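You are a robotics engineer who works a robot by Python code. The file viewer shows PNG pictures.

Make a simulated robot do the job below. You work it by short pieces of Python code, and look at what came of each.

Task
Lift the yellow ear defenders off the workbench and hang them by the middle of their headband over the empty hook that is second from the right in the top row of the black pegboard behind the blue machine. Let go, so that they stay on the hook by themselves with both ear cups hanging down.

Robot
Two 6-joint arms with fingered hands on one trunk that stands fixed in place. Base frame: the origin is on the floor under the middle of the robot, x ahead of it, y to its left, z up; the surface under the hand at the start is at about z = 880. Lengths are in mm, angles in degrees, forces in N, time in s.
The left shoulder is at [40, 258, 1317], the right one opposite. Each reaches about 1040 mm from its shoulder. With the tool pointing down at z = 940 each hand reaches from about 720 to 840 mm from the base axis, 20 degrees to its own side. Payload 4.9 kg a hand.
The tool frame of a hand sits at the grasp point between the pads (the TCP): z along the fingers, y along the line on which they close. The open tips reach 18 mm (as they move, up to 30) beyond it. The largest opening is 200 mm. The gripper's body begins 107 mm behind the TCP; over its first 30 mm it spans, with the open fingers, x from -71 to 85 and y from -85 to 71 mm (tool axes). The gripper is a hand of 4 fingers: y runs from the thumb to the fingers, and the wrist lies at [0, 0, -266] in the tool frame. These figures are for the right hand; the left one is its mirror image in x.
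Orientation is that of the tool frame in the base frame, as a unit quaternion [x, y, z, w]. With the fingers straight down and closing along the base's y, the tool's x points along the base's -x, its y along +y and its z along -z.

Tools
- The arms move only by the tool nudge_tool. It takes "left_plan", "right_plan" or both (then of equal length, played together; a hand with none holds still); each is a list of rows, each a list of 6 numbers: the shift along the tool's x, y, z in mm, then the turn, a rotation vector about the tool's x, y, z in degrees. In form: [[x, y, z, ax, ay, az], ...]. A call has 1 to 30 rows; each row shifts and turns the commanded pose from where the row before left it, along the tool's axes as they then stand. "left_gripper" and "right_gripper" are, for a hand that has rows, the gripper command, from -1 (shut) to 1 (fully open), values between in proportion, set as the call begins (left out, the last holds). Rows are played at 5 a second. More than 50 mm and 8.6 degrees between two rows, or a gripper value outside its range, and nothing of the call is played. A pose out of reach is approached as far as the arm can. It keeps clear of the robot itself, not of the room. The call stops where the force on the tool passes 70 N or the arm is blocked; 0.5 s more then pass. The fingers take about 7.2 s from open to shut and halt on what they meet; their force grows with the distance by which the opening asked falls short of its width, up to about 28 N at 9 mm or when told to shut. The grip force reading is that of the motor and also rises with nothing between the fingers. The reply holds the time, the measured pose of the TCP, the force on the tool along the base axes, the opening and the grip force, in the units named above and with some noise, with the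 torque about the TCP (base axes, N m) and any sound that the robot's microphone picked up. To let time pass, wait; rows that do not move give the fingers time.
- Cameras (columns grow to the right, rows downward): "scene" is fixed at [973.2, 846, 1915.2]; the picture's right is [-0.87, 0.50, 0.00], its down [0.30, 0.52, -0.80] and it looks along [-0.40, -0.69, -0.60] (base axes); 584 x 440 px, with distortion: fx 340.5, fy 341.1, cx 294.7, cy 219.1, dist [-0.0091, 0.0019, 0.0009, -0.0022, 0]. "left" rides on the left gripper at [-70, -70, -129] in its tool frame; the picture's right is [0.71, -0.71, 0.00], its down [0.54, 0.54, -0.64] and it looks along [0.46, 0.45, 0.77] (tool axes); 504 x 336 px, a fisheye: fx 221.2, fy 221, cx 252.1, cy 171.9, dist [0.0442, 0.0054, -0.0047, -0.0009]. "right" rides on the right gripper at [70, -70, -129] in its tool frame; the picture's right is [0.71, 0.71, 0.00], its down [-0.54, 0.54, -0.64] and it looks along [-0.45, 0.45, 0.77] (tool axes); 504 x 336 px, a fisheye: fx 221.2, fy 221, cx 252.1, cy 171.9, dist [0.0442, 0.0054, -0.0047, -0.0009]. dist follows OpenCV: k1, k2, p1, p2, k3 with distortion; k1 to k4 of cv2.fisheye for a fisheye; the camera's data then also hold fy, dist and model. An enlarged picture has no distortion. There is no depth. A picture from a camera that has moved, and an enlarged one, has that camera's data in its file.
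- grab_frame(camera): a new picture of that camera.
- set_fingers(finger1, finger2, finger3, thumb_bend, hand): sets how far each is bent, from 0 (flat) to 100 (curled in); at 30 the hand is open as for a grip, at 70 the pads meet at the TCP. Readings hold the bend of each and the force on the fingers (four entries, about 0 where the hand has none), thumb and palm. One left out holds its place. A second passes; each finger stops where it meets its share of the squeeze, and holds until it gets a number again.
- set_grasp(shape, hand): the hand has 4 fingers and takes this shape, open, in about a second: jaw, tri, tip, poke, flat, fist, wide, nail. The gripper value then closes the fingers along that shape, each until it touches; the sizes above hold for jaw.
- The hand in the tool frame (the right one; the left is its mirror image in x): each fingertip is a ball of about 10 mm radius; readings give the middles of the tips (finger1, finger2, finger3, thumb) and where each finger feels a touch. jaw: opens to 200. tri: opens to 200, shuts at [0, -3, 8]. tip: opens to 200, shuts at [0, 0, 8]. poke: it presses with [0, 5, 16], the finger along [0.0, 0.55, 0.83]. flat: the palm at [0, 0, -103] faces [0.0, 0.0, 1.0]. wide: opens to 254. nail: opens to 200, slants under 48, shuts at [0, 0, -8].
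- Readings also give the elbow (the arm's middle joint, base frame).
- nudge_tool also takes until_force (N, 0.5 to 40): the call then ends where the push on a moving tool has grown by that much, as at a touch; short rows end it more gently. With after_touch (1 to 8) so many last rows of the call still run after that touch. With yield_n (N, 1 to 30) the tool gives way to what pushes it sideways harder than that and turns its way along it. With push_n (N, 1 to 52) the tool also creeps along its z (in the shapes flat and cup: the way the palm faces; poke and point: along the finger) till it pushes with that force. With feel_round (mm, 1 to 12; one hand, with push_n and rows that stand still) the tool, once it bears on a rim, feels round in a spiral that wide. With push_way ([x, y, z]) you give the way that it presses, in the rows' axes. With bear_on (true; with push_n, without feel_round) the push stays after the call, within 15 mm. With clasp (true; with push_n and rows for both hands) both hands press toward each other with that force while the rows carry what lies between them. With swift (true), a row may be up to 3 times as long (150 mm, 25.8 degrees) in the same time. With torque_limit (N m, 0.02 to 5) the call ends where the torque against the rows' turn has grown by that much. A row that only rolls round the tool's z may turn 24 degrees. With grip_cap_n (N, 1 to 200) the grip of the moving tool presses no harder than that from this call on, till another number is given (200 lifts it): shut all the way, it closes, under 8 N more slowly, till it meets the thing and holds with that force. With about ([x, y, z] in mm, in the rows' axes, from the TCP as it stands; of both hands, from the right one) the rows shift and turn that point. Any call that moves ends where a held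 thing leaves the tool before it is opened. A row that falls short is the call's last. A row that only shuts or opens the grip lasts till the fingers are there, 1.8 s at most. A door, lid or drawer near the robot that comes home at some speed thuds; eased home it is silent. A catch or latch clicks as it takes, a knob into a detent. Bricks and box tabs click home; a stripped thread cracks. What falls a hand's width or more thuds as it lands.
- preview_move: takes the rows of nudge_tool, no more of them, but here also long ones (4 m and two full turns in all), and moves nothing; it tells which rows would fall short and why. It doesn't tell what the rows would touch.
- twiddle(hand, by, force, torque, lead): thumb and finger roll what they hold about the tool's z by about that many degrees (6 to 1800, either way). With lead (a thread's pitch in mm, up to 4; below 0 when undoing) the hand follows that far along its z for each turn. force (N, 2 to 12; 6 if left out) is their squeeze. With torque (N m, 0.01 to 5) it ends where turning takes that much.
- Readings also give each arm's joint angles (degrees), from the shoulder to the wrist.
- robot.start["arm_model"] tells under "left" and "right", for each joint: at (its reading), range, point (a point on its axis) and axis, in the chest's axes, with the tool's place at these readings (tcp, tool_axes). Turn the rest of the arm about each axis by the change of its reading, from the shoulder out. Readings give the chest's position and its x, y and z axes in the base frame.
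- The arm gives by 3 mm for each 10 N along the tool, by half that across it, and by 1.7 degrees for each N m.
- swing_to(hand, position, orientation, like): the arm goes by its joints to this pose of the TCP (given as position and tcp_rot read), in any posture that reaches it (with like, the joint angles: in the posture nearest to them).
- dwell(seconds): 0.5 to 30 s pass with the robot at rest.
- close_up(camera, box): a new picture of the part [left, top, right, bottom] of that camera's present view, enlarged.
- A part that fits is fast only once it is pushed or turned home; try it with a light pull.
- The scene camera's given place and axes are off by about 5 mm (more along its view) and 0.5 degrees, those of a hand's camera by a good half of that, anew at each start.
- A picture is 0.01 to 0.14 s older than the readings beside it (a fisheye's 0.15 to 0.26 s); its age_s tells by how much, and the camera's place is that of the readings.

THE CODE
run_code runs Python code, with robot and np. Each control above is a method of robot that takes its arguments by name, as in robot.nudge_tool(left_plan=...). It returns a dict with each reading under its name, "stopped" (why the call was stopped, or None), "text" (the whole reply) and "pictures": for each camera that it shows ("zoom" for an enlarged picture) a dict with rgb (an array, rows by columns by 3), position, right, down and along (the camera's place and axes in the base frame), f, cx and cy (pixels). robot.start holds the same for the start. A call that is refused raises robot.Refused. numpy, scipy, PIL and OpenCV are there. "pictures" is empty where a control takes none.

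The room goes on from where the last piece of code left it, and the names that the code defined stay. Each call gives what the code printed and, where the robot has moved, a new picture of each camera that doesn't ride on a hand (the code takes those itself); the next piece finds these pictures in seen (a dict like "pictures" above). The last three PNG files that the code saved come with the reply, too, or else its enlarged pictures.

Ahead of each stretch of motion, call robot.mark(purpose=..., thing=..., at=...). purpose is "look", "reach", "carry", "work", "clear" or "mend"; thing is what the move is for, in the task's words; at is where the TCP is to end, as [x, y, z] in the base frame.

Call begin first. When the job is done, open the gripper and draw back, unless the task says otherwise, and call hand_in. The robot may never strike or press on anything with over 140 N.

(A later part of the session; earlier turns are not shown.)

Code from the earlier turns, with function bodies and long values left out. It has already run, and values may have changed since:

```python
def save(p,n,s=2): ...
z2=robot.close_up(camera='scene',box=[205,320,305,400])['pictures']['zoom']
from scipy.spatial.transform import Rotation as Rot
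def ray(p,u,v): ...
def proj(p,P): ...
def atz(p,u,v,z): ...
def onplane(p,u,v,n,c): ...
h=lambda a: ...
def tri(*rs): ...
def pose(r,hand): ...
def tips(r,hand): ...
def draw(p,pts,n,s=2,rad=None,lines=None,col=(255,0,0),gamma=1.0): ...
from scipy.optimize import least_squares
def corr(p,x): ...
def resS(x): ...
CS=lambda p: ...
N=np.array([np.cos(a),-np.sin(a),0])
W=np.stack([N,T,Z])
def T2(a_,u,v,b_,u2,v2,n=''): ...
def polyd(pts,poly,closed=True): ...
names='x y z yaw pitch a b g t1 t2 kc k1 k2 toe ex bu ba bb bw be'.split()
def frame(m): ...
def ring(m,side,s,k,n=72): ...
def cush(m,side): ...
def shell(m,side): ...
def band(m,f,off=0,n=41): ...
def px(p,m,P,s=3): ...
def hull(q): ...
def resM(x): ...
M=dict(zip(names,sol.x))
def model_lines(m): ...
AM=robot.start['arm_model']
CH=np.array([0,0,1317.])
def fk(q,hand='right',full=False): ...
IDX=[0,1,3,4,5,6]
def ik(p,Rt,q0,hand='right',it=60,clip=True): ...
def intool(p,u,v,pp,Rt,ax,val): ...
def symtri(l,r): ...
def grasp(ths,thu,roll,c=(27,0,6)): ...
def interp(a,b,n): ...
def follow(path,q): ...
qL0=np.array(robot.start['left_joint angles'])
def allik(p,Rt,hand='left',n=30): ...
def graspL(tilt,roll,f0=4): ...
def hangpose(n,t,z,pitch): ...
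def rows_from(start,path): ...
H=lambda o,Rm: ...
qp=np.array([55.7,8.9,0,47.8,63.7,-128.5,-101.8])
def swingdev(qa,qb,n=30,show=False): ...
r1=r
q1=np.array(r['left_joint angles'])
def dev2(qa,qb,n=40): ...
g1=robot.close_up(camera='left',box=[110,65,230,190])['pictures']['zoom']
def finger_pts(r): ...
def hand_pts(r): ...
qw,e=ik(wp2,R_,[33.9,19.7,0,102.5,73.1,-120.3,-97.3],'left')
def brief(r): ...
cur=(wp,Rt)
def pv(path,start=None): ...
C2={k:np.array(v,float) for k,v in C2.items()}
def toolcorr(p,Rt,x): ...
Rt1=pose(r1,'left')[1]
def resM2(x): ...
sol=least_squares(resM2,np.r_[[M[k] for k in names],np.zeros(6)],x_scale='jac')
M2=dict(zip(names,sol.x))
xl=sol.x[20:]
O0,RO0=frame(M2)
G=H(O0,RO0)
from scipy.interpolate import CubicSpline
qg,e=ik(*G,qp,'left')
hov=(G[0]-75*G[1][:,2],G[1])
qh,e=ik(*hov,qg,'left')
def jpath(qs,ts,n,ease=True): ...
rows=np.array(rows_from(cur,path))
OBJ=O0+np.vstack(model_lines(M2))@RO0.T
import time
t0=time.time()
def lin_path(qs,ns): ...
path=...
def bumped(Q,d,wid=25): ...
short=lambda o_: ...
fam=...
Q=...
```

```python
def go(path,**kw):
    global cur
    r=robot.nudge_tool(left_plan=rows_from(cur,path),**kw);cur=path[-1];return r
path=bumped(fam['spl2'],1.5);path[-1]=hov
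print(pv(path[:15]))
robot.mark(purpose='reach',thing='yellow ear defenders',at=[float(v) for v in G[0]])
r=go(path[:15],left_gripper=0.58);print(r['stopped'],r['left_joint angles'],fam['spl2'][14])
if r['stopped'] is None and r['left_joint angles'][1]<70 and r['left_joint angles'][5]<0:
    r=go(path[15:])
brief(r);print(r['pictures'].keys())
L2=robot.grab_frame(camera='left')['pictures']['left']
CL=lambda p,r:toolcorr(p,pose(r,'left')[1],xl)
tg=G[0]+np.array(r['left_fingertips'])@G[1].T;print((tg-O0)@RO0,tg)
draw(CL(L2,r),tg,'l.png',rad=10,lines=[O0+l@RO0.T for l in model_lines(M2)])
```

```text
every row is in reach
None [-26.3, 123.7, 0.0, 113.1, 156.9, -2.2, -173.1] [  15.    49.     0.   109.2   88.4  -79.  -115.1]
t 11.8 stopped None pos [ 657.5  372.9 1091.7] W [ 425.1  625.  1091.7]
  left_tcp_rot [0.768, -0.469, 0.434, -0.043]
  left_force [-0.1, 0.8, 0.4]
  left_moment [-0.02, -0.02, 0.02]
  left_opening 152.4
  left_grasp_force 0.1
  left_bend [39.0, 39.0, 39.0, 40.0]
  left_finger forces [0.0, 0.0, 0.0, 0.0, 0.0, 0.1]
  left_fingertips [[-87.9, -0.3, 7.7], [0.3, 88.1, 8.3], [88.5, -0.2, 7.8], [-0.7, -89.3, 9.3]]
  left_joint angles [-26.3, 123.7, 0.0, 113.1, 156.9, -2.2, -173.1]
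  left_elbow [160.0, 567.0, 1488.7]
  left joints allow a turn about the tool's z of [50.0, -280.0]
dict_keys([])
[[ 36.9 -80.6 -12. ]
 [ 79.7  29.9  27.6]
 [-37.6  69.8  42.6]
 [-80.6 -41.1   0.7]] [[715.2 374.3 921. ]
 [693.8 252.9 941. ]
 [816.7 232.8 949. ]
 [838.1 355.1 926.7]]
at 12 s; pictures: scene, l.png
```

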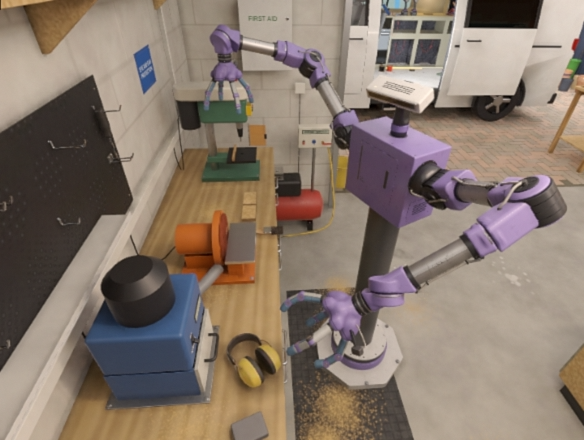

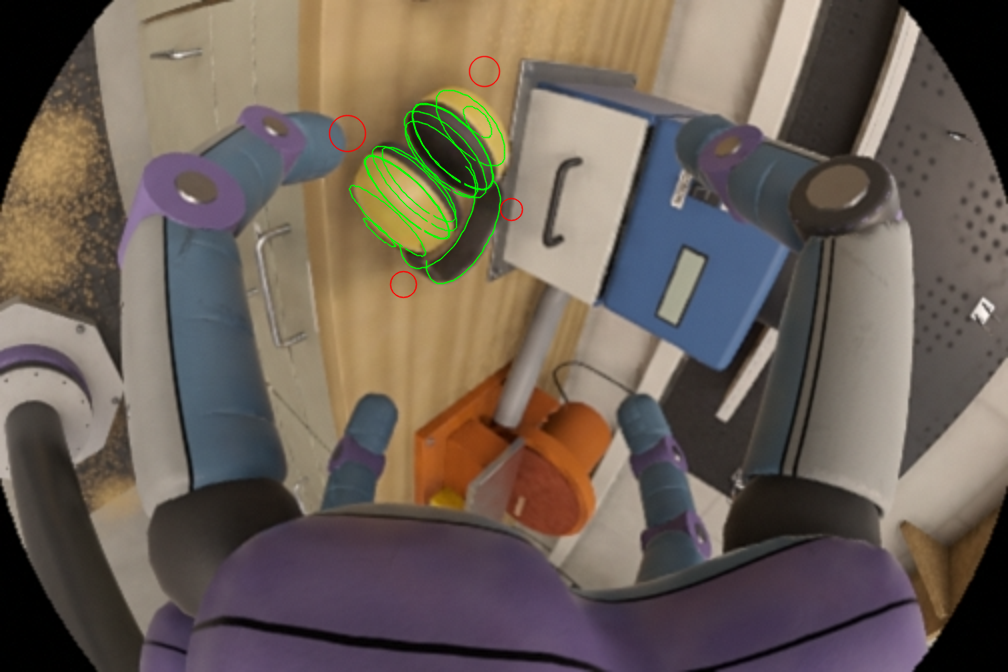

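```python
r2=r;q2=np.array(r['left_joint angles']);print(r['text'][:600])
pm=pose(r,'left');print(cur[0],pm[0],Rot.from_matrix(cur[1].T@pm[1]).as_rotvec(degrees=True))
t_=robot.preview_move(left_plan=[[0,0,0,0,0,0]]);print(t_['text']);print(tips(r,'left'));print(cur[0]+np.array(r['left_fingertips'])@cur[1].T)
for q in allik(*pm,n=30): print('here',q,[float(v) for v in swingdev(q2,q)],fk(q,'left',True)[2][3])
for pos in ([745,315,1070],[720,330,1090],[700,350,1090]):
  for tl in (5,12,20,28):
    R_=Rot.from_euler('y',-tl,degrees=True).as_matrix()@G[1]
    for q in allik(np.array(pos,float),R_,n=16): print(pos,tl,q,[float(v) for v in swingdev(q2,q)],fk(q,'left',True)[2][3])
```

```text
time_s: 11.8
left_position: [657.5, 372.9, 1091.7]
left_tcp_rot: [0.768, -0.469, 0.434, -0.043]
left_force: [-0.1, 0.8, 0.4]
left_moment: [-0.02, -0.02, 0.02]
left_opening: 152.4
left_grasp_force: 0.1
left_shape: jaw
left_bend: [39.0, 39.0, 39.0, 40.0]
left_finger forces: [0.0, 0.0, 0.0, 0.0, 0.0, 0.1]
left_fingertips: [[-87.9, -0.3, 7.7], [0.3, 88.1, 8.3], [88.5, -0.2, 7.8], [-0.7, -89.3, 9.3]]
left_joint angles: [-26.3, 123.7, 0.0, 113.1, 156.9, -2.2, -173.1]
left_elbow: [160.0, 567.0, 1488.7]
right_position: [432.0, -661.3, 1405.3]
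right_tcp_rot: [0.0, 1.0, -0.001, 0.0]
right_force: [0.8, 0
[ 671.9  362.7 1086.8] [ 657.5  372.9 1091.7] [ 2.5 -1.3  0.1]
every row is in reach
left fingertips at the last pose, as now bent (base frame): [[663.0, 426.0, 1025.0], [615.0, 312.0, 1043.0], [692.0, 294.0, 1138.0], [741.0, 408.0, 1121.0]]
[[ 647.   437.  1032. ]
 [ 603.2  320.8 1045.1]
 [ 679.4  303.3 1142.4]
 [ 724.9  419.9 1127.8]]
[[ 662.6  425.7 1025.8]
 [ 614.8  311.6 1042.6]
 [ 692.3  293.5 1138.7]
 [ 741.8  408.  1120.3]]
here [-26.5 123.8   0.  113.1 -17.5   1.8  -0.5] [8.0, 0.0, 428.0] [ 162.1  568.  1488.4]
here [  10.4   56.2    0.   113.1   86.6  -71.6 -112.6] [45.0, 1.0, 425.0] [ 109.8  568.2 1118.8]
here [  10.5   56.2    0.   113.1 -133.1   71.7   27.7] [210.0, 0.0, 452.0] [ 109.8  568.2 1118.7]
[745, 315, 1070] 5 [ 56.4  10.5   0.   66.2 129.9 158.  -33. ] [535.0, 51.0, 529.0] [ 363.7  326.2 1141.2]
[745, 315, 1070] 5 [  56.4   10.5    0.    66.2   87.4 -158.   -75.5] [132.0, 42.0, 529.0] [ 363.7  326.2 1141.2]
[745, 315, 1070] 12 [  51.1   11.7    0.    75.3   81.6 -148.7  -82.8] [106.0, 37.0, 529.0] [ 344.8  334.  1112.8]
[745, 315, 1070] 20 [ 45.2  13.3   0.   84.2 151.1 137.6 -14.9] [431.0, 31.0, 529.0] [ 320.8  344.1 1084.4]
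[745, 315, 1070] 20 [  45.2   13.3    0.    84.2   75.5 -137.6  -90.5] [81.0, 31.0, 529.0] [ 320.8  344.2 1084.4]
[745, 315, 1070] 28 [  39.4   15.1    0.    91.7   69.8 -126.   -97.6] [61.0, 26.0, 529.0] [ 294.   355.6 1059.4]
[745, 315, 1070] 28 [ 39.4  15.1   0.   91.7 160.9 126.   -6.5] [379.0, 23.0, 529.0] [ 294.   355.5 1059.4]
[720, 330, 1090] 12 [ 49.6  14.6   0.   81.  133.9 160.  -32.5] [483.0, 41.0, 500.0] [ 336.4  352.1 1108. ]
[720, 330, 1090] 12 [  49.6   14.6    0.    81.    95.  -160.   -71.4] [84.0, 40.0, 500.0] [ 336.4  352.1 1108. ]
[720, 330, 1090] 20 [  44.    16.7    0.    89.3   84.8 -144.7  -83.3] [66.0, 34.0, 500.0] [ 311.9  365.2 1082.6]
[720, 330, 1090] 20 [ 44.   16.7   0.   89.3 149.7 144.7 -18.3] [425.0, 31.0, 500.0] [ 311.9  365.2 1082.6]
[720, 330, 1090] 28 [  38.3   19.1    0.    96.5   77.5 -131.   -92.1] [53.0, 29.0, 500.0] [ 284.   380.2 1060.3]
[720, 330, 1090] 28 [ 38.3  19.1   0.   96.6 162.1 131.   -7.4] [370.0, 22.0, 500.0] [ 284.1  380.1 1060.3]
[700, 350, 1090] 20 [  41.5   20.9    0.    92.8   90.4 -145.9  -80.9] [65.0, 29.0, 473.0] [ 295.7  391.2 1077.7]
[700, 350, 1090] 20 [ 41.5  20.9   0.   92.8 153.5 145.9 -17.9] [416.0, 26.0, 473.0] [ 295.7  391.1 1077.7]
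[700, 350, 1090] 28 [  35.7   24.     0.    99.7   82.4 -130.6  -90.5] [55.0, 24.0, 473.0] [ 265.3  410.2 1059.2]
at 12 s; pictures: scene
```

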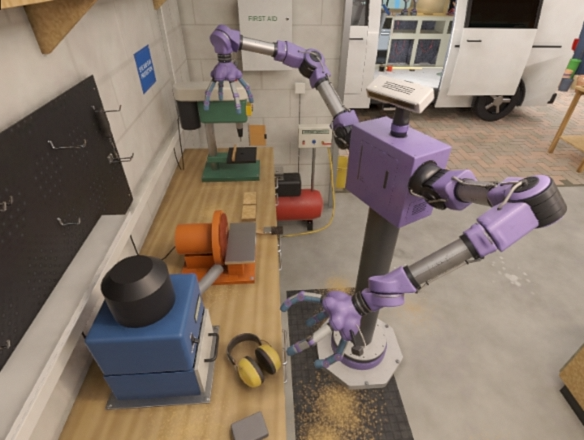

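```python
robot.mark(purpose='reach',thing='yellow ear defenders',at=[float(v) for v in G[0]])
for pos,tl in (([720,330,1085],33),([700,350,1090],28),([690,360,1070],36),([735,320,1070],14)):
    R_=Rot.from_euler('y',-tl,degrees=True).as_matrix()@G[1]
    qt,e=ik(np.array(pos,float),R_,[35,22,0,99,80,-128,-92],'left')
    try:
        r=robot.swing_to(hand='left',position=pos,orientation=Rot.from_matrix(R_).as_quat().tolist(),like=qt.tolist())
        cur=(np.array(pos,float),R_);print('done',pos,tl,qt);brief(r);break
    except robot.Refused as ex: print(pos,tl,qt,ex)
```

```text
done [720, 330, 1085] 33 [  34.1   20.7    0.   100.5   72.9 -121.6  -97.4]
t 14.0 stopped None pos [ 703.3  350.6 1076.6] W [ 476.   625.3 1076.6]
  left_tcp_rot [0.807, -0.465, 0.361, -0.044]
  left_force [1.1, -0.2, -0.3]
  left_moment [-0.01, -0.02, -0.01]
  left_opening 152.4
  left_grasp_force 0.1
  left_bend [39.0, 39.0, 39.0, 40.0]
  left_finger forces [0.0, 0.0, 0.0, 0.0, 0.1, 0.0]
  left_fingertips [[-87.9, -0.3, 7.7], [0.3, 88.1, 8.3], [88.5, -0.2, 7.8], [-0.7, -89.3, 9.3]]
  left_joint angles [-36.7, 147.8, 0.0, 104.0, 48.6, 9.2, -48.6]
  left_elbow [256.0, 454.7, 1552.5]
at 14 s; pictures: scene
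```

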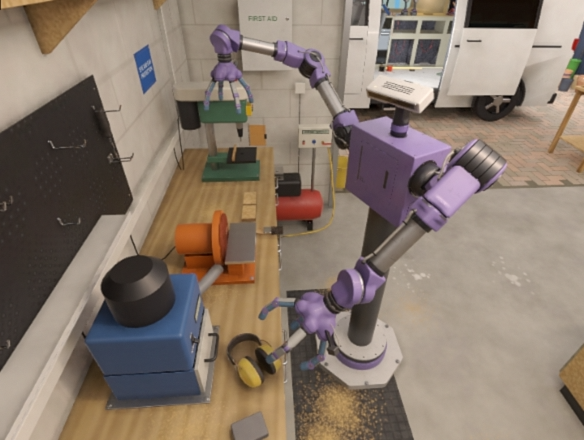

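```python
r3=r;q3=np.array(r['left_joint angles']);print([l for l in r['text'].split('\n') if not l.startswith(('left_','right_','chest'))])
print(robot.preview_move(left_plan=[[0,0,0,0,0,0]])['text']);print(tips(r,'left')[0],(cur[0]+np.array(r['left_fingertips'])@cur[1].T)[0])
mL=AM['left'];AX=np.array(mL['axis'])[IDX];AX/=np.linalg.norm(AX,axis=1)[:,None];PT=np.array(mL['point'])[IDX];AT=np.radians(np.array(mL['at'])[IDX]);RG=np.radians(np.array(mL['range'])[IDX])
KK=np.array([[[0,-a_[2],a_[1]],[a_[2],0,-a_[0]],[-a_[1],a_[0],0]] for a_ in AX]);K2=KK@KK
TC=np.array(mL['tcp']);TA=np.array(mL['tool_axes']).T
def bfk(q):
    B=len(q);Rm=np.tile(np.eye(3),(B,1,1));t=np.zeros((B,3));P=[];A=[]
    for i in range(6):
        P.append(Rm@PT[i]+t);A.append(Rm@AX[i]);d=(q[:,i]-AT[i])[:,None,None]
        Ri=np.eye(3)+np.sin(d)*KK[i]+(1-np.cos(d))*K2[i]
        t=t+np.einsum('bij,bj->bi',Rm,PT[i]-Ri@PT[i]);Rm=Rm@Ri
    p=Rm@TC+t;P=np.stack(P,1);A=np.stack(A,1)
    return p+CH,Rm@TA,np.concatenate([np.cross(A,p[:,None]-P),250*A],2).transpose(0,2,1)
import itertools
VAR=np.array(list(itertools.product((10,30,60,100),(1,3,10),(0,3),(0,0.02,0.1),(0,1,2))))
def sim(qs,path,hold=8):
    B=len(VAR);q=np.tile(np.radians(np.array(qs)[IDX]),(B,1));hist=[q.copy()]*4
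    ref=np.stack([q[0],np.radians(qL0[IDX]),RG.mean(1)])[VAR[:,4].astype(int)]
    tg=[];prev=fk(qs,'left')
    for p_ in path: tg+=interp(prev,p_,2);prev=p_
    for p_,R_ in tg+[prev]*hold:
        q=np.where(VAR[:,2:3]>0,hist[-3],hist[-1])
        for it in range(10):
            pc,Rc,J=bfk(q);e=np.c_[p_-pc,250*Rot.from_matrix(R_@Rc.transpose(0,2,1)).as_rotvec()]
            Ji=J.transpose(0,2,1)@np.linalg.inv(J@J.transpose(0,2,1)+VAR[:,0,None,None]**2*np.eye(6))
            dq=np.einsum('bij,bj->bi',Ji,e)+VAR[:,3:4]*np.einsum('bij,bj->bi',np.eye(6)-Ji@J,ref-q)
            dq*=np.minimum(1,.2/(np.abs(dq).max(1,keepdims=True)+1e-9))
            q=np.clip(q+dq*(it<VAR[:,1:2]),RG[:,0],RG[:,1])
        hist.append(q)
    return np.degrees(q)
res=sim(q1,bumped(fam['spl2'],1.5)[:15]);bad=res[:,1]>90
print('variants',len(VAR),'that stay up on the path I played',bad.sum())
dd=np.abs(res-q2[IDX]).max(1);i=np.argsort(dd)[:12];print(np.c_[VAR[i]*[1,1,1,100,1],res[i]])
```

```text
['time_s: 14.0']
every row is in reach
left fingertips at the last pose, as now bent (base frame): [[690.0, 399.0, 1039.0], [661.0, 278.0, 1045.0], [759.0, 258.0, 1118.0], [789.0, 380.0, 1113.0]]
[ 681.4  417.5 1023.4] [ 689.7  399.3 1039.6]
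variants 216 that stay up on the path I played 186
[[ 100.    10.     0.     0.     2.   -26.5  125.4  113.4  158.    -2.1 -172. ]
 [ 100.    10.     0.     0.     0.   -26.5  125.4  113.4  158.    -2.1 -172. ]
 [ 100.    10.     0.     0.     1.   -26.5  125.4  113.4  158.    -2.1 -172. ]
 [  60.     3.     0.     2.     0.   -26.6  125.5  113.5  158.3   -1.9 -172. ]
 [  60.    10.     3.     2.     0.   -26.6  125.5  113.5  158.3   -1.9 -172. ]
 [  60.    10.     0.     2.     0.   -26.6  125.5  113.5  158.3   -1.9 -172. ]
 [  30.     1.     3.     2.     0.   -26.6  125.5  113.6  156.9   -1.6 -171.8]
 [  30.     1.     3.    10.     0.   -26.6  125.5  113.5  159.1   -1.8 -172. ]
 [  60.     3.     0.     0.     0.   -26.5  125.4  113.4  159.2   -2.2 -172. ]
 [  60.     3.     0.     0.     2.   -26.5  125.4  113.4  159.2   -2.2 -172. ]
 [  60.     3.     0.     0.     1.   -26.5  125.4  113.4  159.2   -2.2 -172. ]
 [  60.    10.     3.     0.     2.   -26.5  125.4  113.4  159.2   -2.2 -172. ]]
at 14 s; pictures: scene
```

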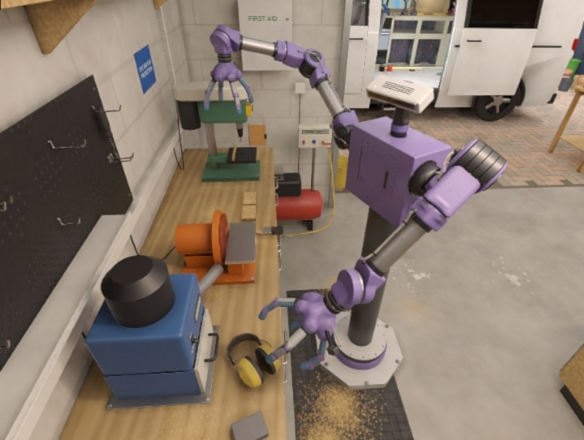

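```python
HP88=hand_pts(88)
def design(qs,qe,n=28,marg=-0.1,init=None):
    ts=np.linspace(0,1,8);a_=np.radians(qs[IDX]);b_=np.radians(qe[IDX])
    j2=np.radians([qs[1],125,100,75,50,28,15,qe[1]])
    free=[0,2,3,4,5]
    def knots(x):
        K=np.zeros((8,6));K[0]=a_;K[-1]=b_;K[:,1]=j2;K[1:-1,free]=x.reshape(6,5);return K
    t=np.linspace(0,1,n+1)
    def f(x):
        sp=CubicSpline(ts,knots(x),bc_type='natural');Q=sp(t);V=sp(t,1)
        p,Rm,J=bfk(Q);nv=np.linalg.svd(J)[2][:,-1];nv*=-np.sign(nv[:,1:2])
        c=(V*nv).sum(1)/np.linalg.norm(V,axis=1);w=np.exp(-((np.degrees(Q[:,1])-86)/20)**4)
        dr=Rot.from_matrix(Rm[1:]@Rm[:-1].transpose(0,2,1)).as_rotvec()
        X=p[:,None]+np.einsum('bij,kj->bki',Rm,HP88)
        low=np.maximum(0,(985+25*np.minimum(1,4*(1-t)))-X[:,:,2].min(1))
        lim=np.maximum(0,np.abs(Q-RG.mean(1))-((RG[:,1]-RG[:,0])/2-.25))[:,[0,2,3,4,5]]
        return np.r_[np.diff(p,axis=0).ravel(),2*np.diff(p,2,axis=0).ravel(),180*dr.ravel(),300*np.diff(dr,axis=0).ravel(),60*np.diff(Q,axis=0).ravel(),400*w*np.maximum(0,c-marg),2*low,500*lim.ravel()]
    x0=np.linspace(a_,b_,8)[1:-1][:,free];x0[:,0]=np.radians([-28,-15,0,15,30,45]);x0[:,1]=np.radians([108,110,110,108,98,78])
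    if init is not None:x0=x0+np.radians(init)*np.sin(np.pi*ts[1:-1])[:,None]
    s=least_squares(f,x0.ravel(),max_nfev=60)
    Q=np.zeros((n,7));Q[:,IDX]=np.degrees(CubicSpline(ts,knots(s.x),bc_type='natural')(t[1:]));return Q,s.cost
cands={}
for roll in (115,65,25,-25):
  for k,init in enumerate((None,[0,0,-40,30,0],[0,0,40,30,0])):
    qe=qh.copy();qe[6]+=65-roll
    Q,c=design(q3,qe,init=init);path=[fk(q,'left') for q in Q];rows=np.array(rows_from(fk(q3,'left'),path))
    res=sim(q3,path);ok=np.abs(res-qe[IDX]).max(1)<15
    cands[roll,k]=Q
    print(roll,k,round(c),'len',np.linalg.norm(rows[:,:3],axis=1).sum().round(),'turn',np.linalg.norm(rows[:,3:],axis=1).sum().round(),np.linalg.norm(rows[:,3:],axis=1).max().round(1),'crossed',(res[:,1]<90).sum(),'ok',ok.sum(),short(pv(path)))
```

```text
115 0 7510 len 241.0 turn 122.0 7.7 crossed 152 ok 146 ok
115 1 6913 len 239.0 turn 113.0 5.8 crossed 82 ok 77 ok
115 2 6842 len 249.0 turn 113.0 6.6 crossed 32 ok 10 ok
65 0 6364 len 234.0 turn 116.0 6.8 crossed 186 ok 178 ok
65 1 5693 len 229.0 turn 103.0 5.6 crossed 105 ok 101 ok
65 2 10374 len 251.0 turn 113.0 6.4 crossed 19 ok 3 ok
25 0 6497 len 239.0 turn 124.0 6.6 crossed 199 ok 190 ok
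25 1 6437 len 242.0 turn 118.0 5.9 crossed 171 ok 159 ok
25 2 8669 len 273.0 turn 138.0 7.9 crossed 58 ok 52 ok
-25 0 7104 len 233.0 turn 145.0 6.4 crossed 199 ok 186 ok
-25 1 7146 len 235.0 turn 146.0 6.6 crossed 206 ok 193 ok
-25 2 11175 len 286.0 turn 168.0 8.3 crossed 100 ok 100 ok
at 14 s; pictures: scene
```

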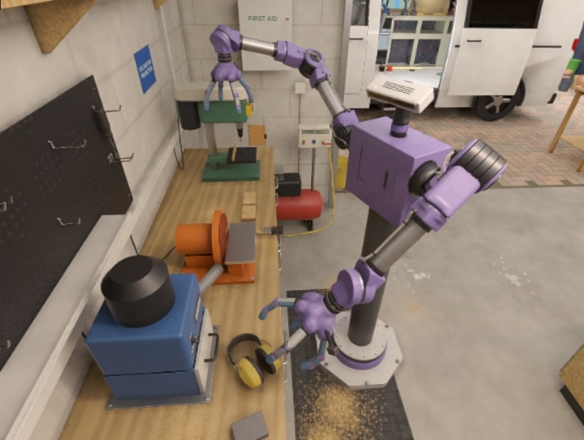

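```python
for roll,k,marg in ((65,0,-.3),(25,0,-.3),(25,0,-.45),(25,1,-.35),(-25,1,-.3)):
    qe=qh.copy();qe[6]+=65-roll
    Q,c=design(q3,qe,n=32,marg=marg,init=(None,[0,0,-40,30,0])[k]);cands[roll,k,marg]=Q
    path=bumped(Q,0);rows=np.array(rows_from(fk(q3,'left'),path))
    out=[]
    for d in (-3,0,2,5):
        pb=bumped(Q,d);res=sim(q3,pb);out.append((d,int((res[:,1]<90).sum()),int((np.abs(res-qe[IDX]).max(1)<25).sum()),short(pv(pb[:30]))))
    print(roll,k,marg,'len',np.linalg.norm(rows[:,:3],axis=1).sum().round(),'turn',np.linalg.norm(rows[:,3:],axis=1).sum().round(),np.linalg.norm(rows[:,3:],axis=1).max().round(1),out)
    print(Q[[5,7,9,11,13,15,19,24]])
```

```text
65 0 -0.3 len 236.0 turn 123.0 6.5 [(-3, 187, 183, 'ok'), (0, 198, 194, 'ok'), (2, 201, 197, 'ok'), (5, 202, 198, 'row 11, 12, 14 the arm !')]
[[ -27.   117.4    0.   112.5   72.8    4.1  -94.4]
 [ -23.2  106.3    0.   114.1   69.5    0.   -97. ]
 [ -19.3   95.3    0.   115.3   62.9   -5.1  -95.7]
 [ -15.6   84.4    0.   116.5   54.5  -11.2  -92.3]
 [ -12.5   73.4    0.   118.    45.2  -17.7  -87.4]
 [ -10.1   62.4    0.   119.7   36.5  -25.4  -82.4]
 [   0.3   41.     0.   121.9   36.   -54.7  -83.6]
 [  25.8   20.7    0.   107.2   58.9 -107.8  -91.1]]
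25 0 -0.3 len 243.0 turn 137.0 6.5 [(-3, 207, 202, 'ok'), (0, 214, 209, 'ok'), (2, 214, 209, 'ok'), (5, 214, 209, 'row 10, 11, 12 the arm !')]
[[ -26.5  117.4    0.   112.4   66.1    4.2  -75.4]
 [ -22.6  106.3    0.   114.2   64.2    0.   -75.4]
 [ -18.8   95.3    0.   115.4   59.8   -4.7  -72.8]
 [ -15.1   84.4    0.   116.3   53.7   -9.9  -68.6]
 [ -11.8   73.4    0.   117.5   46.8  -16.1  -62.9]
 [  -8.7   62.4    0.   119.    40.1  -24.4  -56.5]
 [   3.5   41.     0.   120.4   41.4  -56.8  -51.9]
 [  29.3   20.7    0.   104.2   62.9 -111.6  -52. ]]
25 0 -0.45 len 244.0 turn 145.0 6.8 [(-3, 209, 202, 'ok'), (0, 216, 209, 'ok'), (2, 216, 209, 'ok'), (5, 216, 209, 'row 10, 11, 12 the arm !')]
[[ -26.4  117.4    0.   112.6   67.9    4.1  -75.9]
 [ -22.6  106.3    0.   114.3   65.2    0.   -74.7]
 [ -18.7   95.3    0.   115.6   59.2   -4.9  -70.1]
 [ -15.    84.4    0.   116.7   51.2  -10.5  -63.4]
 [ -12.1   73.4    0.   118.1   42.1  -16.4  -55.4]
 [  -9.8   62.4    0.   119.7   33.8  -23.4  -47.5]
 [   1.1   41.     0.   121.9   35.3  -54.1  -44. ]
 [  27.9   20.7    0.   106.3   61.1 -110.5  -48.3]]
25 1 -0.35 len 263.0 turn 129.0 6.0 [(-3, 147, 144, 'ok'), (0, 176, 172, 'ok'), (2, 175, 172, 'row 11, 22, 23 the arm !'), (5, 169, 166, 'row 10, 11, 12 the arm !')]
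[[ -27.2  117.4    0.   111.8   69.     3.9  -88.5]
 [ -23.7  106.3    0.   113.3   71.5    0.8  -98.9]
 [ -20.8   95.3    0.   114.1   72.4    0.1 -106.6]
 [ -18.2   84.4    0.   114.5   71.6   -0.3 -109.5]
 [ -13.7   73.4    0.   115.2   68.1   -7.7 -104.4]
 [  -6.4   62.4    0.   116.6   62.1  -25.9  -91.1]
 [   9.3   41.     0.   117.4   54.5  -66.5  -71.5]
 [  30.    20.7    0.   102.    62.3 -107.1  -65.4]]
-25 1 -0.3 len 239.0 turn 147.0 5.9 [(-3, 165, 160, 'ok'), (0, 212, 205, 'ok'), (2, 213, 205, 'ok'), (5, 213, 205, 'row 10, 11, 12 the arm !')]
[[ -27.1  117.4    0.   112.2   78.4    4.8  -82.3]
 [ -23.7  106.3    0.   113.4   83.3    2.1  -87.9]
 [ -19.7   95.3    0.   114.1   81.    -2.8  -85.1]
 [ -14.9   84.4    0.   114.7   72.3  -10.1  -74.5]
 [ -10.1   73.4    0.   115.4   62.1  -18.8  -62.1]
 [  -5.5   62.4    0.   116.4   54.7  -28.5  -52.6]
 [   7.5   41.     0.   115.9   52.1  -60.4  -39.6]
 [  30.4   20.7    0.   101.1   62.3 -110.4  -23.5]]
at 14 s; pictures: scene
```

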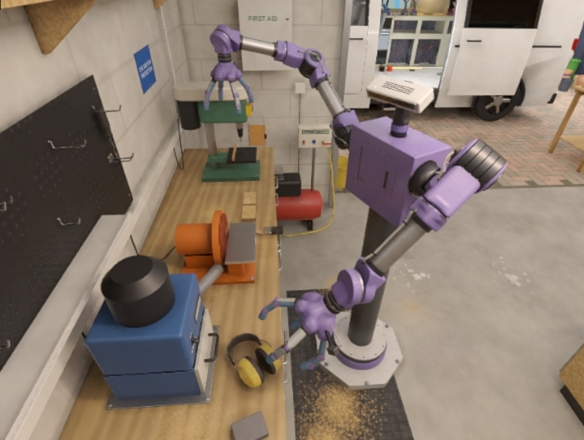

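```python
Q=cands[25,0,-.45];path=bumped(Q,1.5)
gp,gR=graspL(20,25,9-10);G=H(O0,RO0)   # tips lie at z=8, 9 mm short of the cups' middle
hov=(G[0]-85*G[1][:,2],G[1]);print(hov[0],path[-1][0],Rot.from_matrix(hov[1].T@path[-1][1]).magnitude());path[-1]=hov
print('min clearance to cups',min(np.linalg.norm((p_+HP88@R2.T)[:,None]-OBJ,axis=2).min() for p_,R2 in path),'max N',max(((p_+HP88@R2.T)@N).max() for p_,R2 in path))
first=interp(cur,path[0],2)+path[1:18];print(pv(first))
robot.mark(purpose='mend',thing='yellow ear defenders',at=[float(v) for v in first[-1][0]])
r=go(first);print(r['stopped'],r['left_joint angles'],Q[17])
if r['stopped'] is None and r['left_joint angles'][1]<75 and r['left_joint angles'][5]<0:
    robot.mark(purpose='reach',thing='yellow ear defenders',at=[float(v) for v in G[0]])
    r=go(path[18:])
brief(r)
L2=robot.grab_frame(camera='left')['pictures']['left']
tg=G[0]+np.array(r['left_fingertips'])@G[1].T;print((tg-O0)@RO0,tg)
draw(CL(L2,r),tg,'l.png',rad=10,lines=[O0+l@RO0.T for l in model_lines(M2)])
```

```text
[ 762.8  318.5 1019.4] [ 762.9  318.  1016.4] 4.898047310764607e-07
min clearance to cups 60.12459300062725 max N 631.6587872641015
every row is in reach
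None [-6.0, 51.2, 0.0, 121.3, 30.2, -35.2, -43.0] [ -6.   51.5   0.  121.2  30.3 -35.  -42.9]
t 21.6 stopped None pos [ 760.8  318.9 1019.3] W [ 541.6  622.2 1019.3]
  left_tcp_rot [0.988, -0.126, 0.027, 0.085]
  left_force [-0.1, -0.5, 1.5]
  left_moment [0.02, 0.0, -0.02]
  left_opening 152.5
  left_grasp_force 0.2
  left_bend [39.0, 39.0, 39.0, 40.0]
  left_finger forces [0.1, 0.0, 0.0, 0.0, 0.1, 0.0]
  left_fingertips [[-87.9, -0.3, 7.7], [0.3, 88.1, 8.3], [88.5, -0.2, 7.8], [-0.7, -89.3, 9.3]]
  left_joint angles [60.0, 9.5, 0.0, 52.0, 73.3, -144.2, -49.6]
  left_elbow [374.7, 319.3, 1162.2]
  left joints allow a turn about the tool's z of [120.0, -220.0]
[[ 79.5 -38.3  -4.1]
 [ 37.   72.2  35.5]
 [-80.3  31.8  21.4]
 [-37.1 -79.  -20.5]] [[680.9 324.4 921.5]
 [743.6 218.3 941.6]
 [851.4 280.9 934.6]
 [787.9 387.5 912.3]]
at 22 s; pictures: scene, l.png
```

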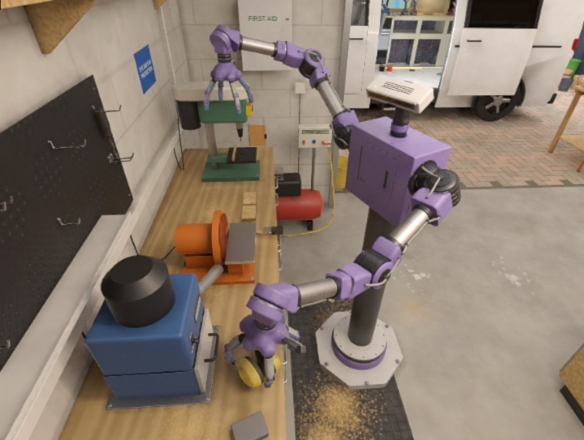

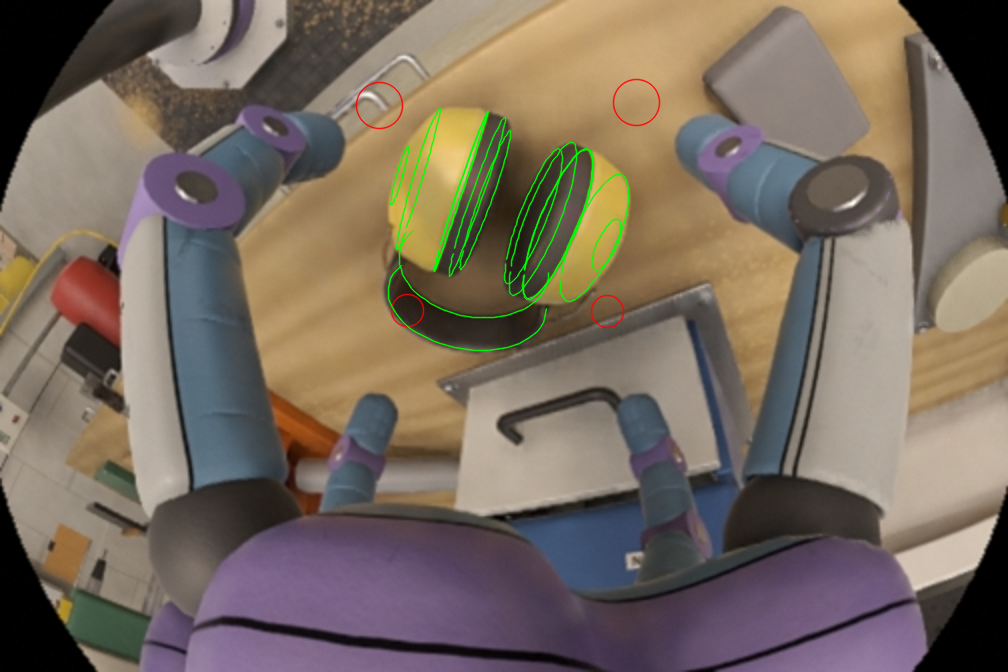

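```python
def cmdpose(r):
    t_=robot.preview_move(left_plan=[[0,0,0,0,0,0]]);X=np.array(t_['left fingertips at the last pose, as now bent (base frame)']);F=np.array(r['left_fingertips'])
    return X.mean(0)-cur[1]@F.mean(0)
pm=pose(r,'left');print(cur[0],cmdpose(r),pm[0],Rot.from_matrix(cur[1].T@pm[1]).as_rotvec(degrees=True))
cur=((cmdpose(r)+pm[0])/2,cur[1])
def ease(a,b,n):
    rv=Rot.from_matrix(a[1].T@b[1]).as_rotvec();t=np.arange(1,n+1)/n;t=.3*t+.7*(3*t**2-2*t**3)
    return [(a[0]+(b[0]-a[0])*s,a[1]@Rot.from_rotvec(rv*s).as_matrix()) for s in t]
robot.mark(purpose='reach',thing='yellow ear defenders',at=[float(v) for v in G[0]])
r=go(ease(cur,G,8));print(r['stopped'],r['left_position'],G[0],r['left_force'],r['left_finger forces'])
if r['stopped'] is None and max(r['left_finger forces'])<1:
    r=go([G]*12,left_gripper=-1)
brief(r)
L3=robot.grab_frame(camera='left')['pictures']['left'];print((tips(r,'left')-O0)@RO0)
draw(CL(L3,r),tips(r,'left'),'l.png',rad=10,lines=[O0+l@RO0.T for l in model_lines(M2)])
```

```text
[ 762.8  318.5 1019.4] [ 762.8  318.3 1019.7] [ 760.8  318.9 1019.3] [-0.1  0.  -0.1]
None [766.8, 303.4, 935.7] [765.5 303.8 935.7] [-0.7, -0.5, -0.5] [0.0, 0.4, 0.0, 0.1, 0.0, 0.0]
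t 31.4 stopped None pos [766.9 303.4 935.8] W [553.9 611.  935.8]
  left_tcp_rot [0.988, -0.126, 0.029, 0.084]
  left_force [-0.7, -0.1, 0.6]
  left_mean force [-0.22, -0.14, -0.02]
  left_moment [0.0, -0.03, -0.02]
  left_opening 0.0
  left_grasp_force 3.2
  left_bend [69.0, 68.0, 69.0, 70.0]
  left_finger forces [0.0, 0.0, 0.1, 0.0, 0.0, 0.0]
  left_fingertips [[-10.2, 0.6, 10.2], [0.5, 13.2, 9.9], [9.2, 1.0, 10.0], [-0.3, -10.4, 8.7]]
  left_joint angles [56.0, 7.9, 0.0, 47.2, 60.6, -128.0, -62.0]
  left_elbow [365.6, 308.8, 1137.4]
  left joints allow a turn about the tool's z of [110.0, -230.0]
[[  8.2  -5.2   5.3]
 [  3.8   9.7  11. ]
 [ -9.2   2.7   8.5]
 [ -5.4 -11.2   4.8]]
at 31 s; pictures: scene, l.png
```

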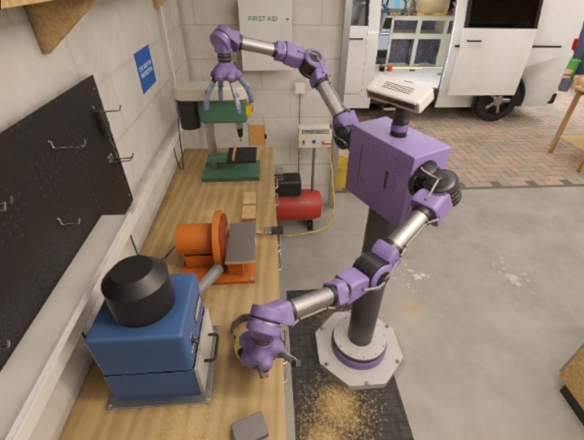

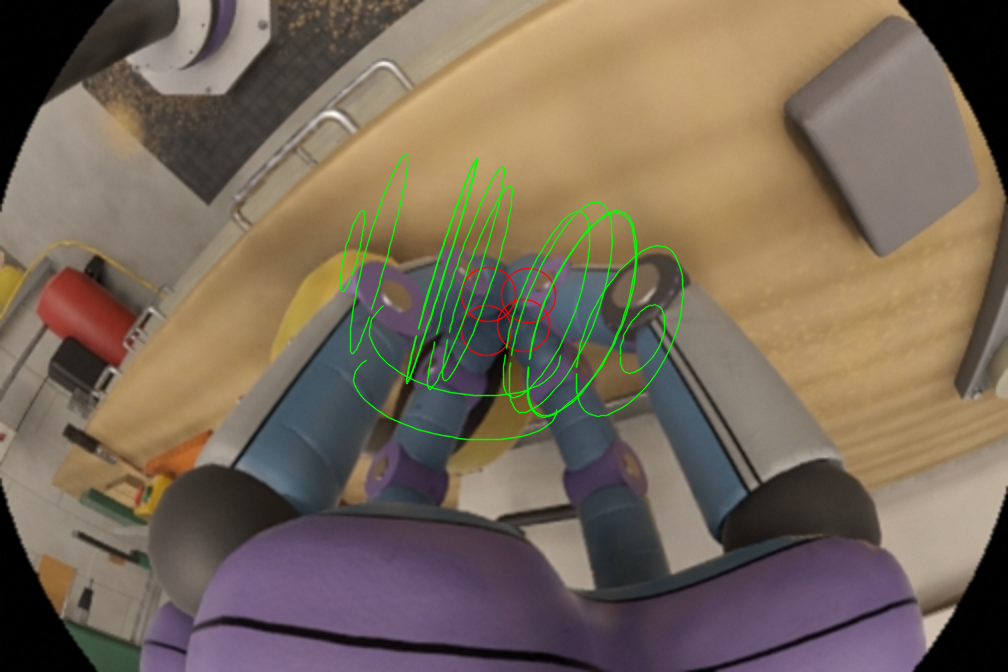

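```python
r4=r;print([l for l in r['text'].split('\n') if not l.startswith(('left_','right_','chest'))])
k1=robot.close_up(camera='scene',box=[210,300,310,380])['pictures']['zoom']
k2=robot.close_up(camera='right',box=[275,195,355,275])['pictures']['zoom']
k3=robot.close_up(camera='left',box=[120,110,300,260])['pictures']['zoom']
draw(k1,None,'z1.png',gamma=.7);draw(k2,None,'z2.png',gamma=.7);draw(k3,None,'z3.png',gamma=.6)
```

```text
['time_s: 31.4', "left joints allow a turn about the tool's z of: [110.0, -230.0]"]
at 31 s; pictures: z1.png, z2.png, z3.png
```

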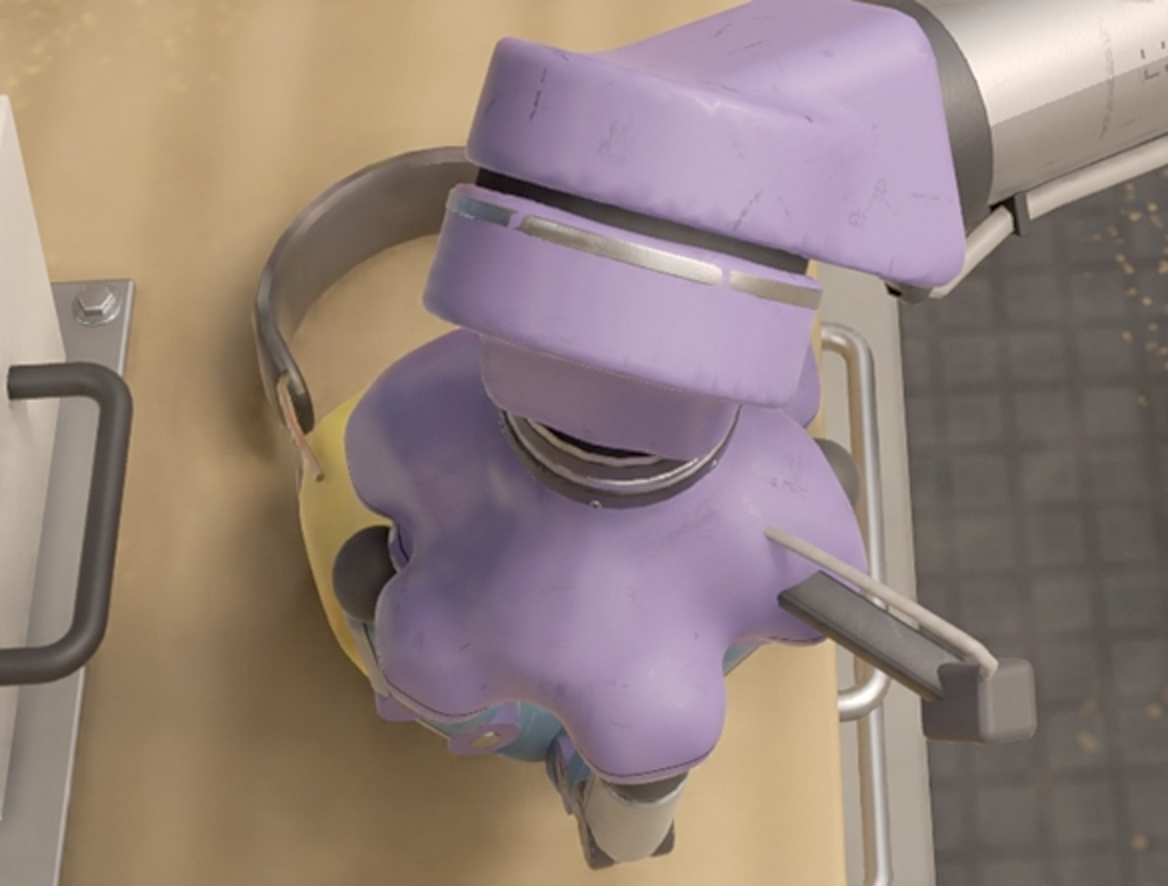

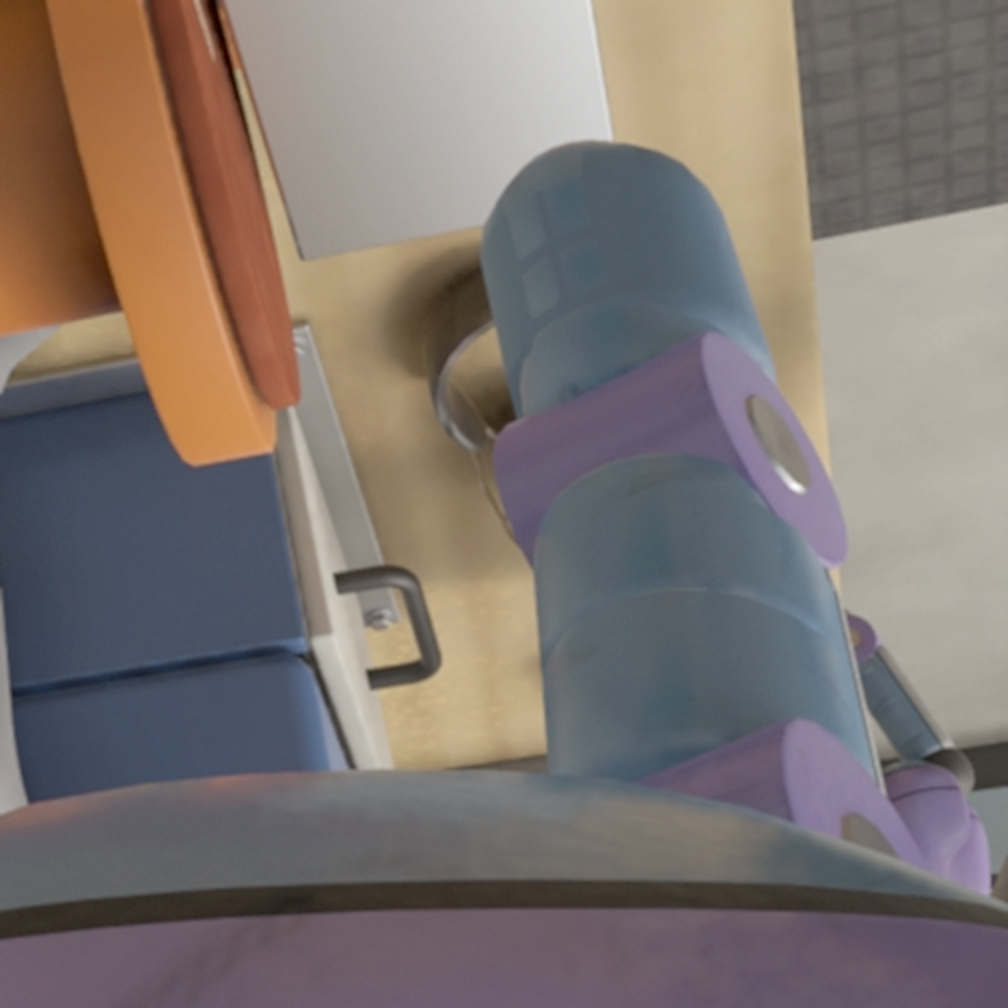

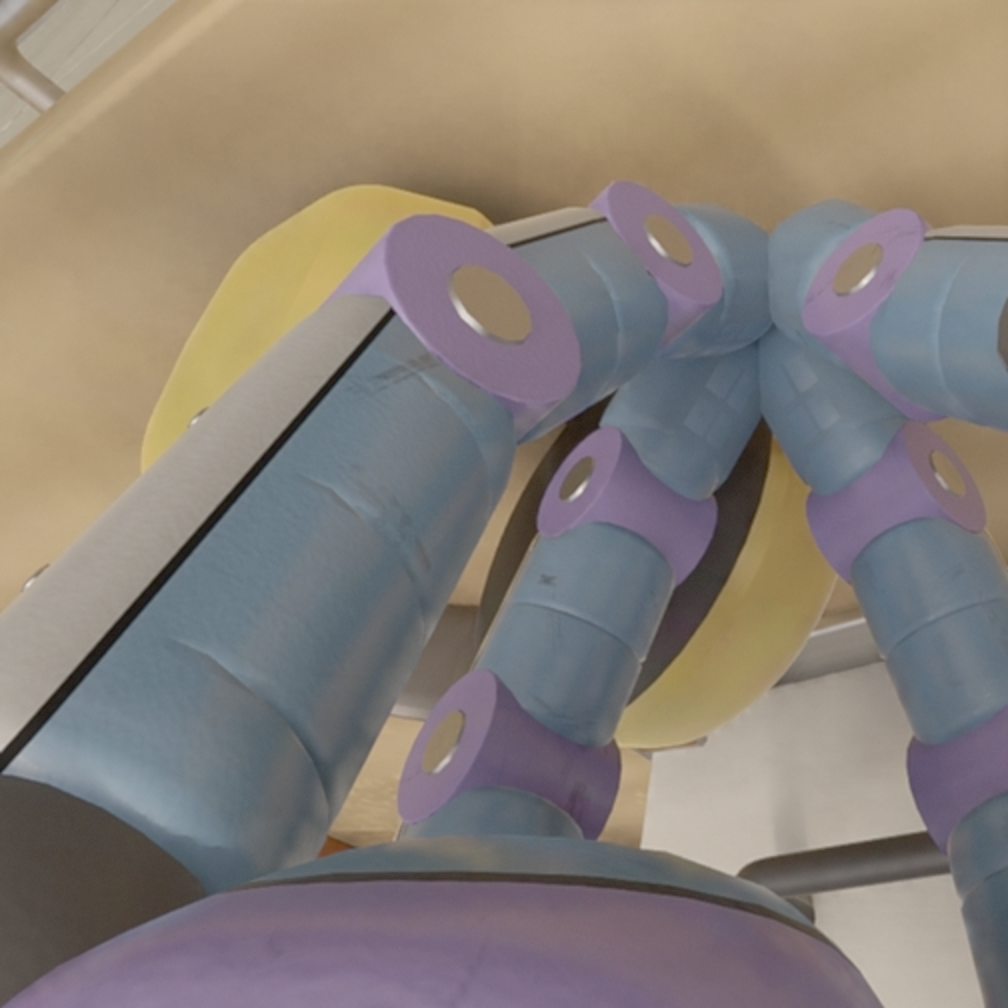

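```python
K1=CS(k1);K3=CL(k3,r4)
A_=lambda l:np.array(l,float)
def resP(x):
    m=dict(M2);m.update(x=x[0],y=x[1],yaw=x[2])
    return np.concatenate([polyd(A_([(262,325),(262,280),(290,230),(340,187),(400,160),(460,152)]),px(K1,m,band(m,m['bw']),2),False),
      polyd(A_([(292,350),(320,295),(370,258),(435,235)]),px(K1,m,band(m,-m['bw'],-2),2),False),
      (px(K1,m,A_([(-56.3,3.2,34.3),(-52.3,65.8,14.9)]),2)-A_([(320,478),(284,378)])).ravel(),
      polyd(A_([(355,398),(320,425),(300,520),(320,590),(360,670)]),hull(px(K1,m,np.vstack(shell(m,-1)),2))),
      polyd(A_([(430,197),(370,184),(320,197),(240,255),(190,335),(155,410),(142,465)]),hull(px(K3,m,np.vstack(shell(m,1)),2))),
      polyd(A_([(835,585),(800,650),(750,705),(690,742),(630,748)]),hull(px(K3,m,np.vstack(shell(m,-1)),2))),
      polyd(A_([(480,620),(495,540),(540,460),(600,405)]),hull(px(K3,m,np.vstack(cush(m,-1)),2)))])
sol=least_squares(resP,[755,250,172]);print(sol.x,sol.fun)
M3=dict(M2);M3.update(x=sol.x[0],y=sol.x[1],yaw=sol.x[2]);O1,RO1=frame(M3);print(W@O1,(tips(r4,'left')-O1)@RO1)
ML=model_lines(M2)
draw(K1,None,'z1.png',gamma=.7,lines=[O1+l@RO1.T for l in ML]);draw(K3,None,'z3.png',gamma=.6,lines=[O1+l@RO1.T for l in ML])
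p4,R4=pose(r4,'left')
def intool2(u,v,ax,val):
    n=R4[:,ax];return R4.T@(onplane(K3,h(u),h(v),n,p4@n+val)-p4)
print('finger1 knuckles',intool2(491,303,1,-14),intool2(668,240,1,-13),'finger2',intool2(444,741,0,-14),intool2(577,478,0,-13))
```

```text
[749.  230.5 174.1] [-2.8 -5.  -2.5 -1.7 -2.6 -2.2  3.3  0.2  1.8  1.6  0.3  1.5  2.9 -2.3 -0.3 -0.7 -3.4 -0.4  1.4 -5.  -5.1  0.  -4.  -3.7 -1.3  0.1 -1.5  1.5  0.6 -4.5 -8.5
  1.2 -6.8 -1.9 12.3]
[570.1 537.8 919. ] [[ -0.7 -73.4  -6.6]
 [ -9.3 -60.4  -1.1]
 [-19.8 -70.6  -4.3]
 [-12.1 -82.9  -7.7]]
finger1 knuckles [-49.3 -14.  -47.4] [-30.7 -13.  -12.7] finger2 [-14.   44.6 -47.8] [-13.   26.7 -11.4]
at 31 s; pictures: z1.png, z3.png
```

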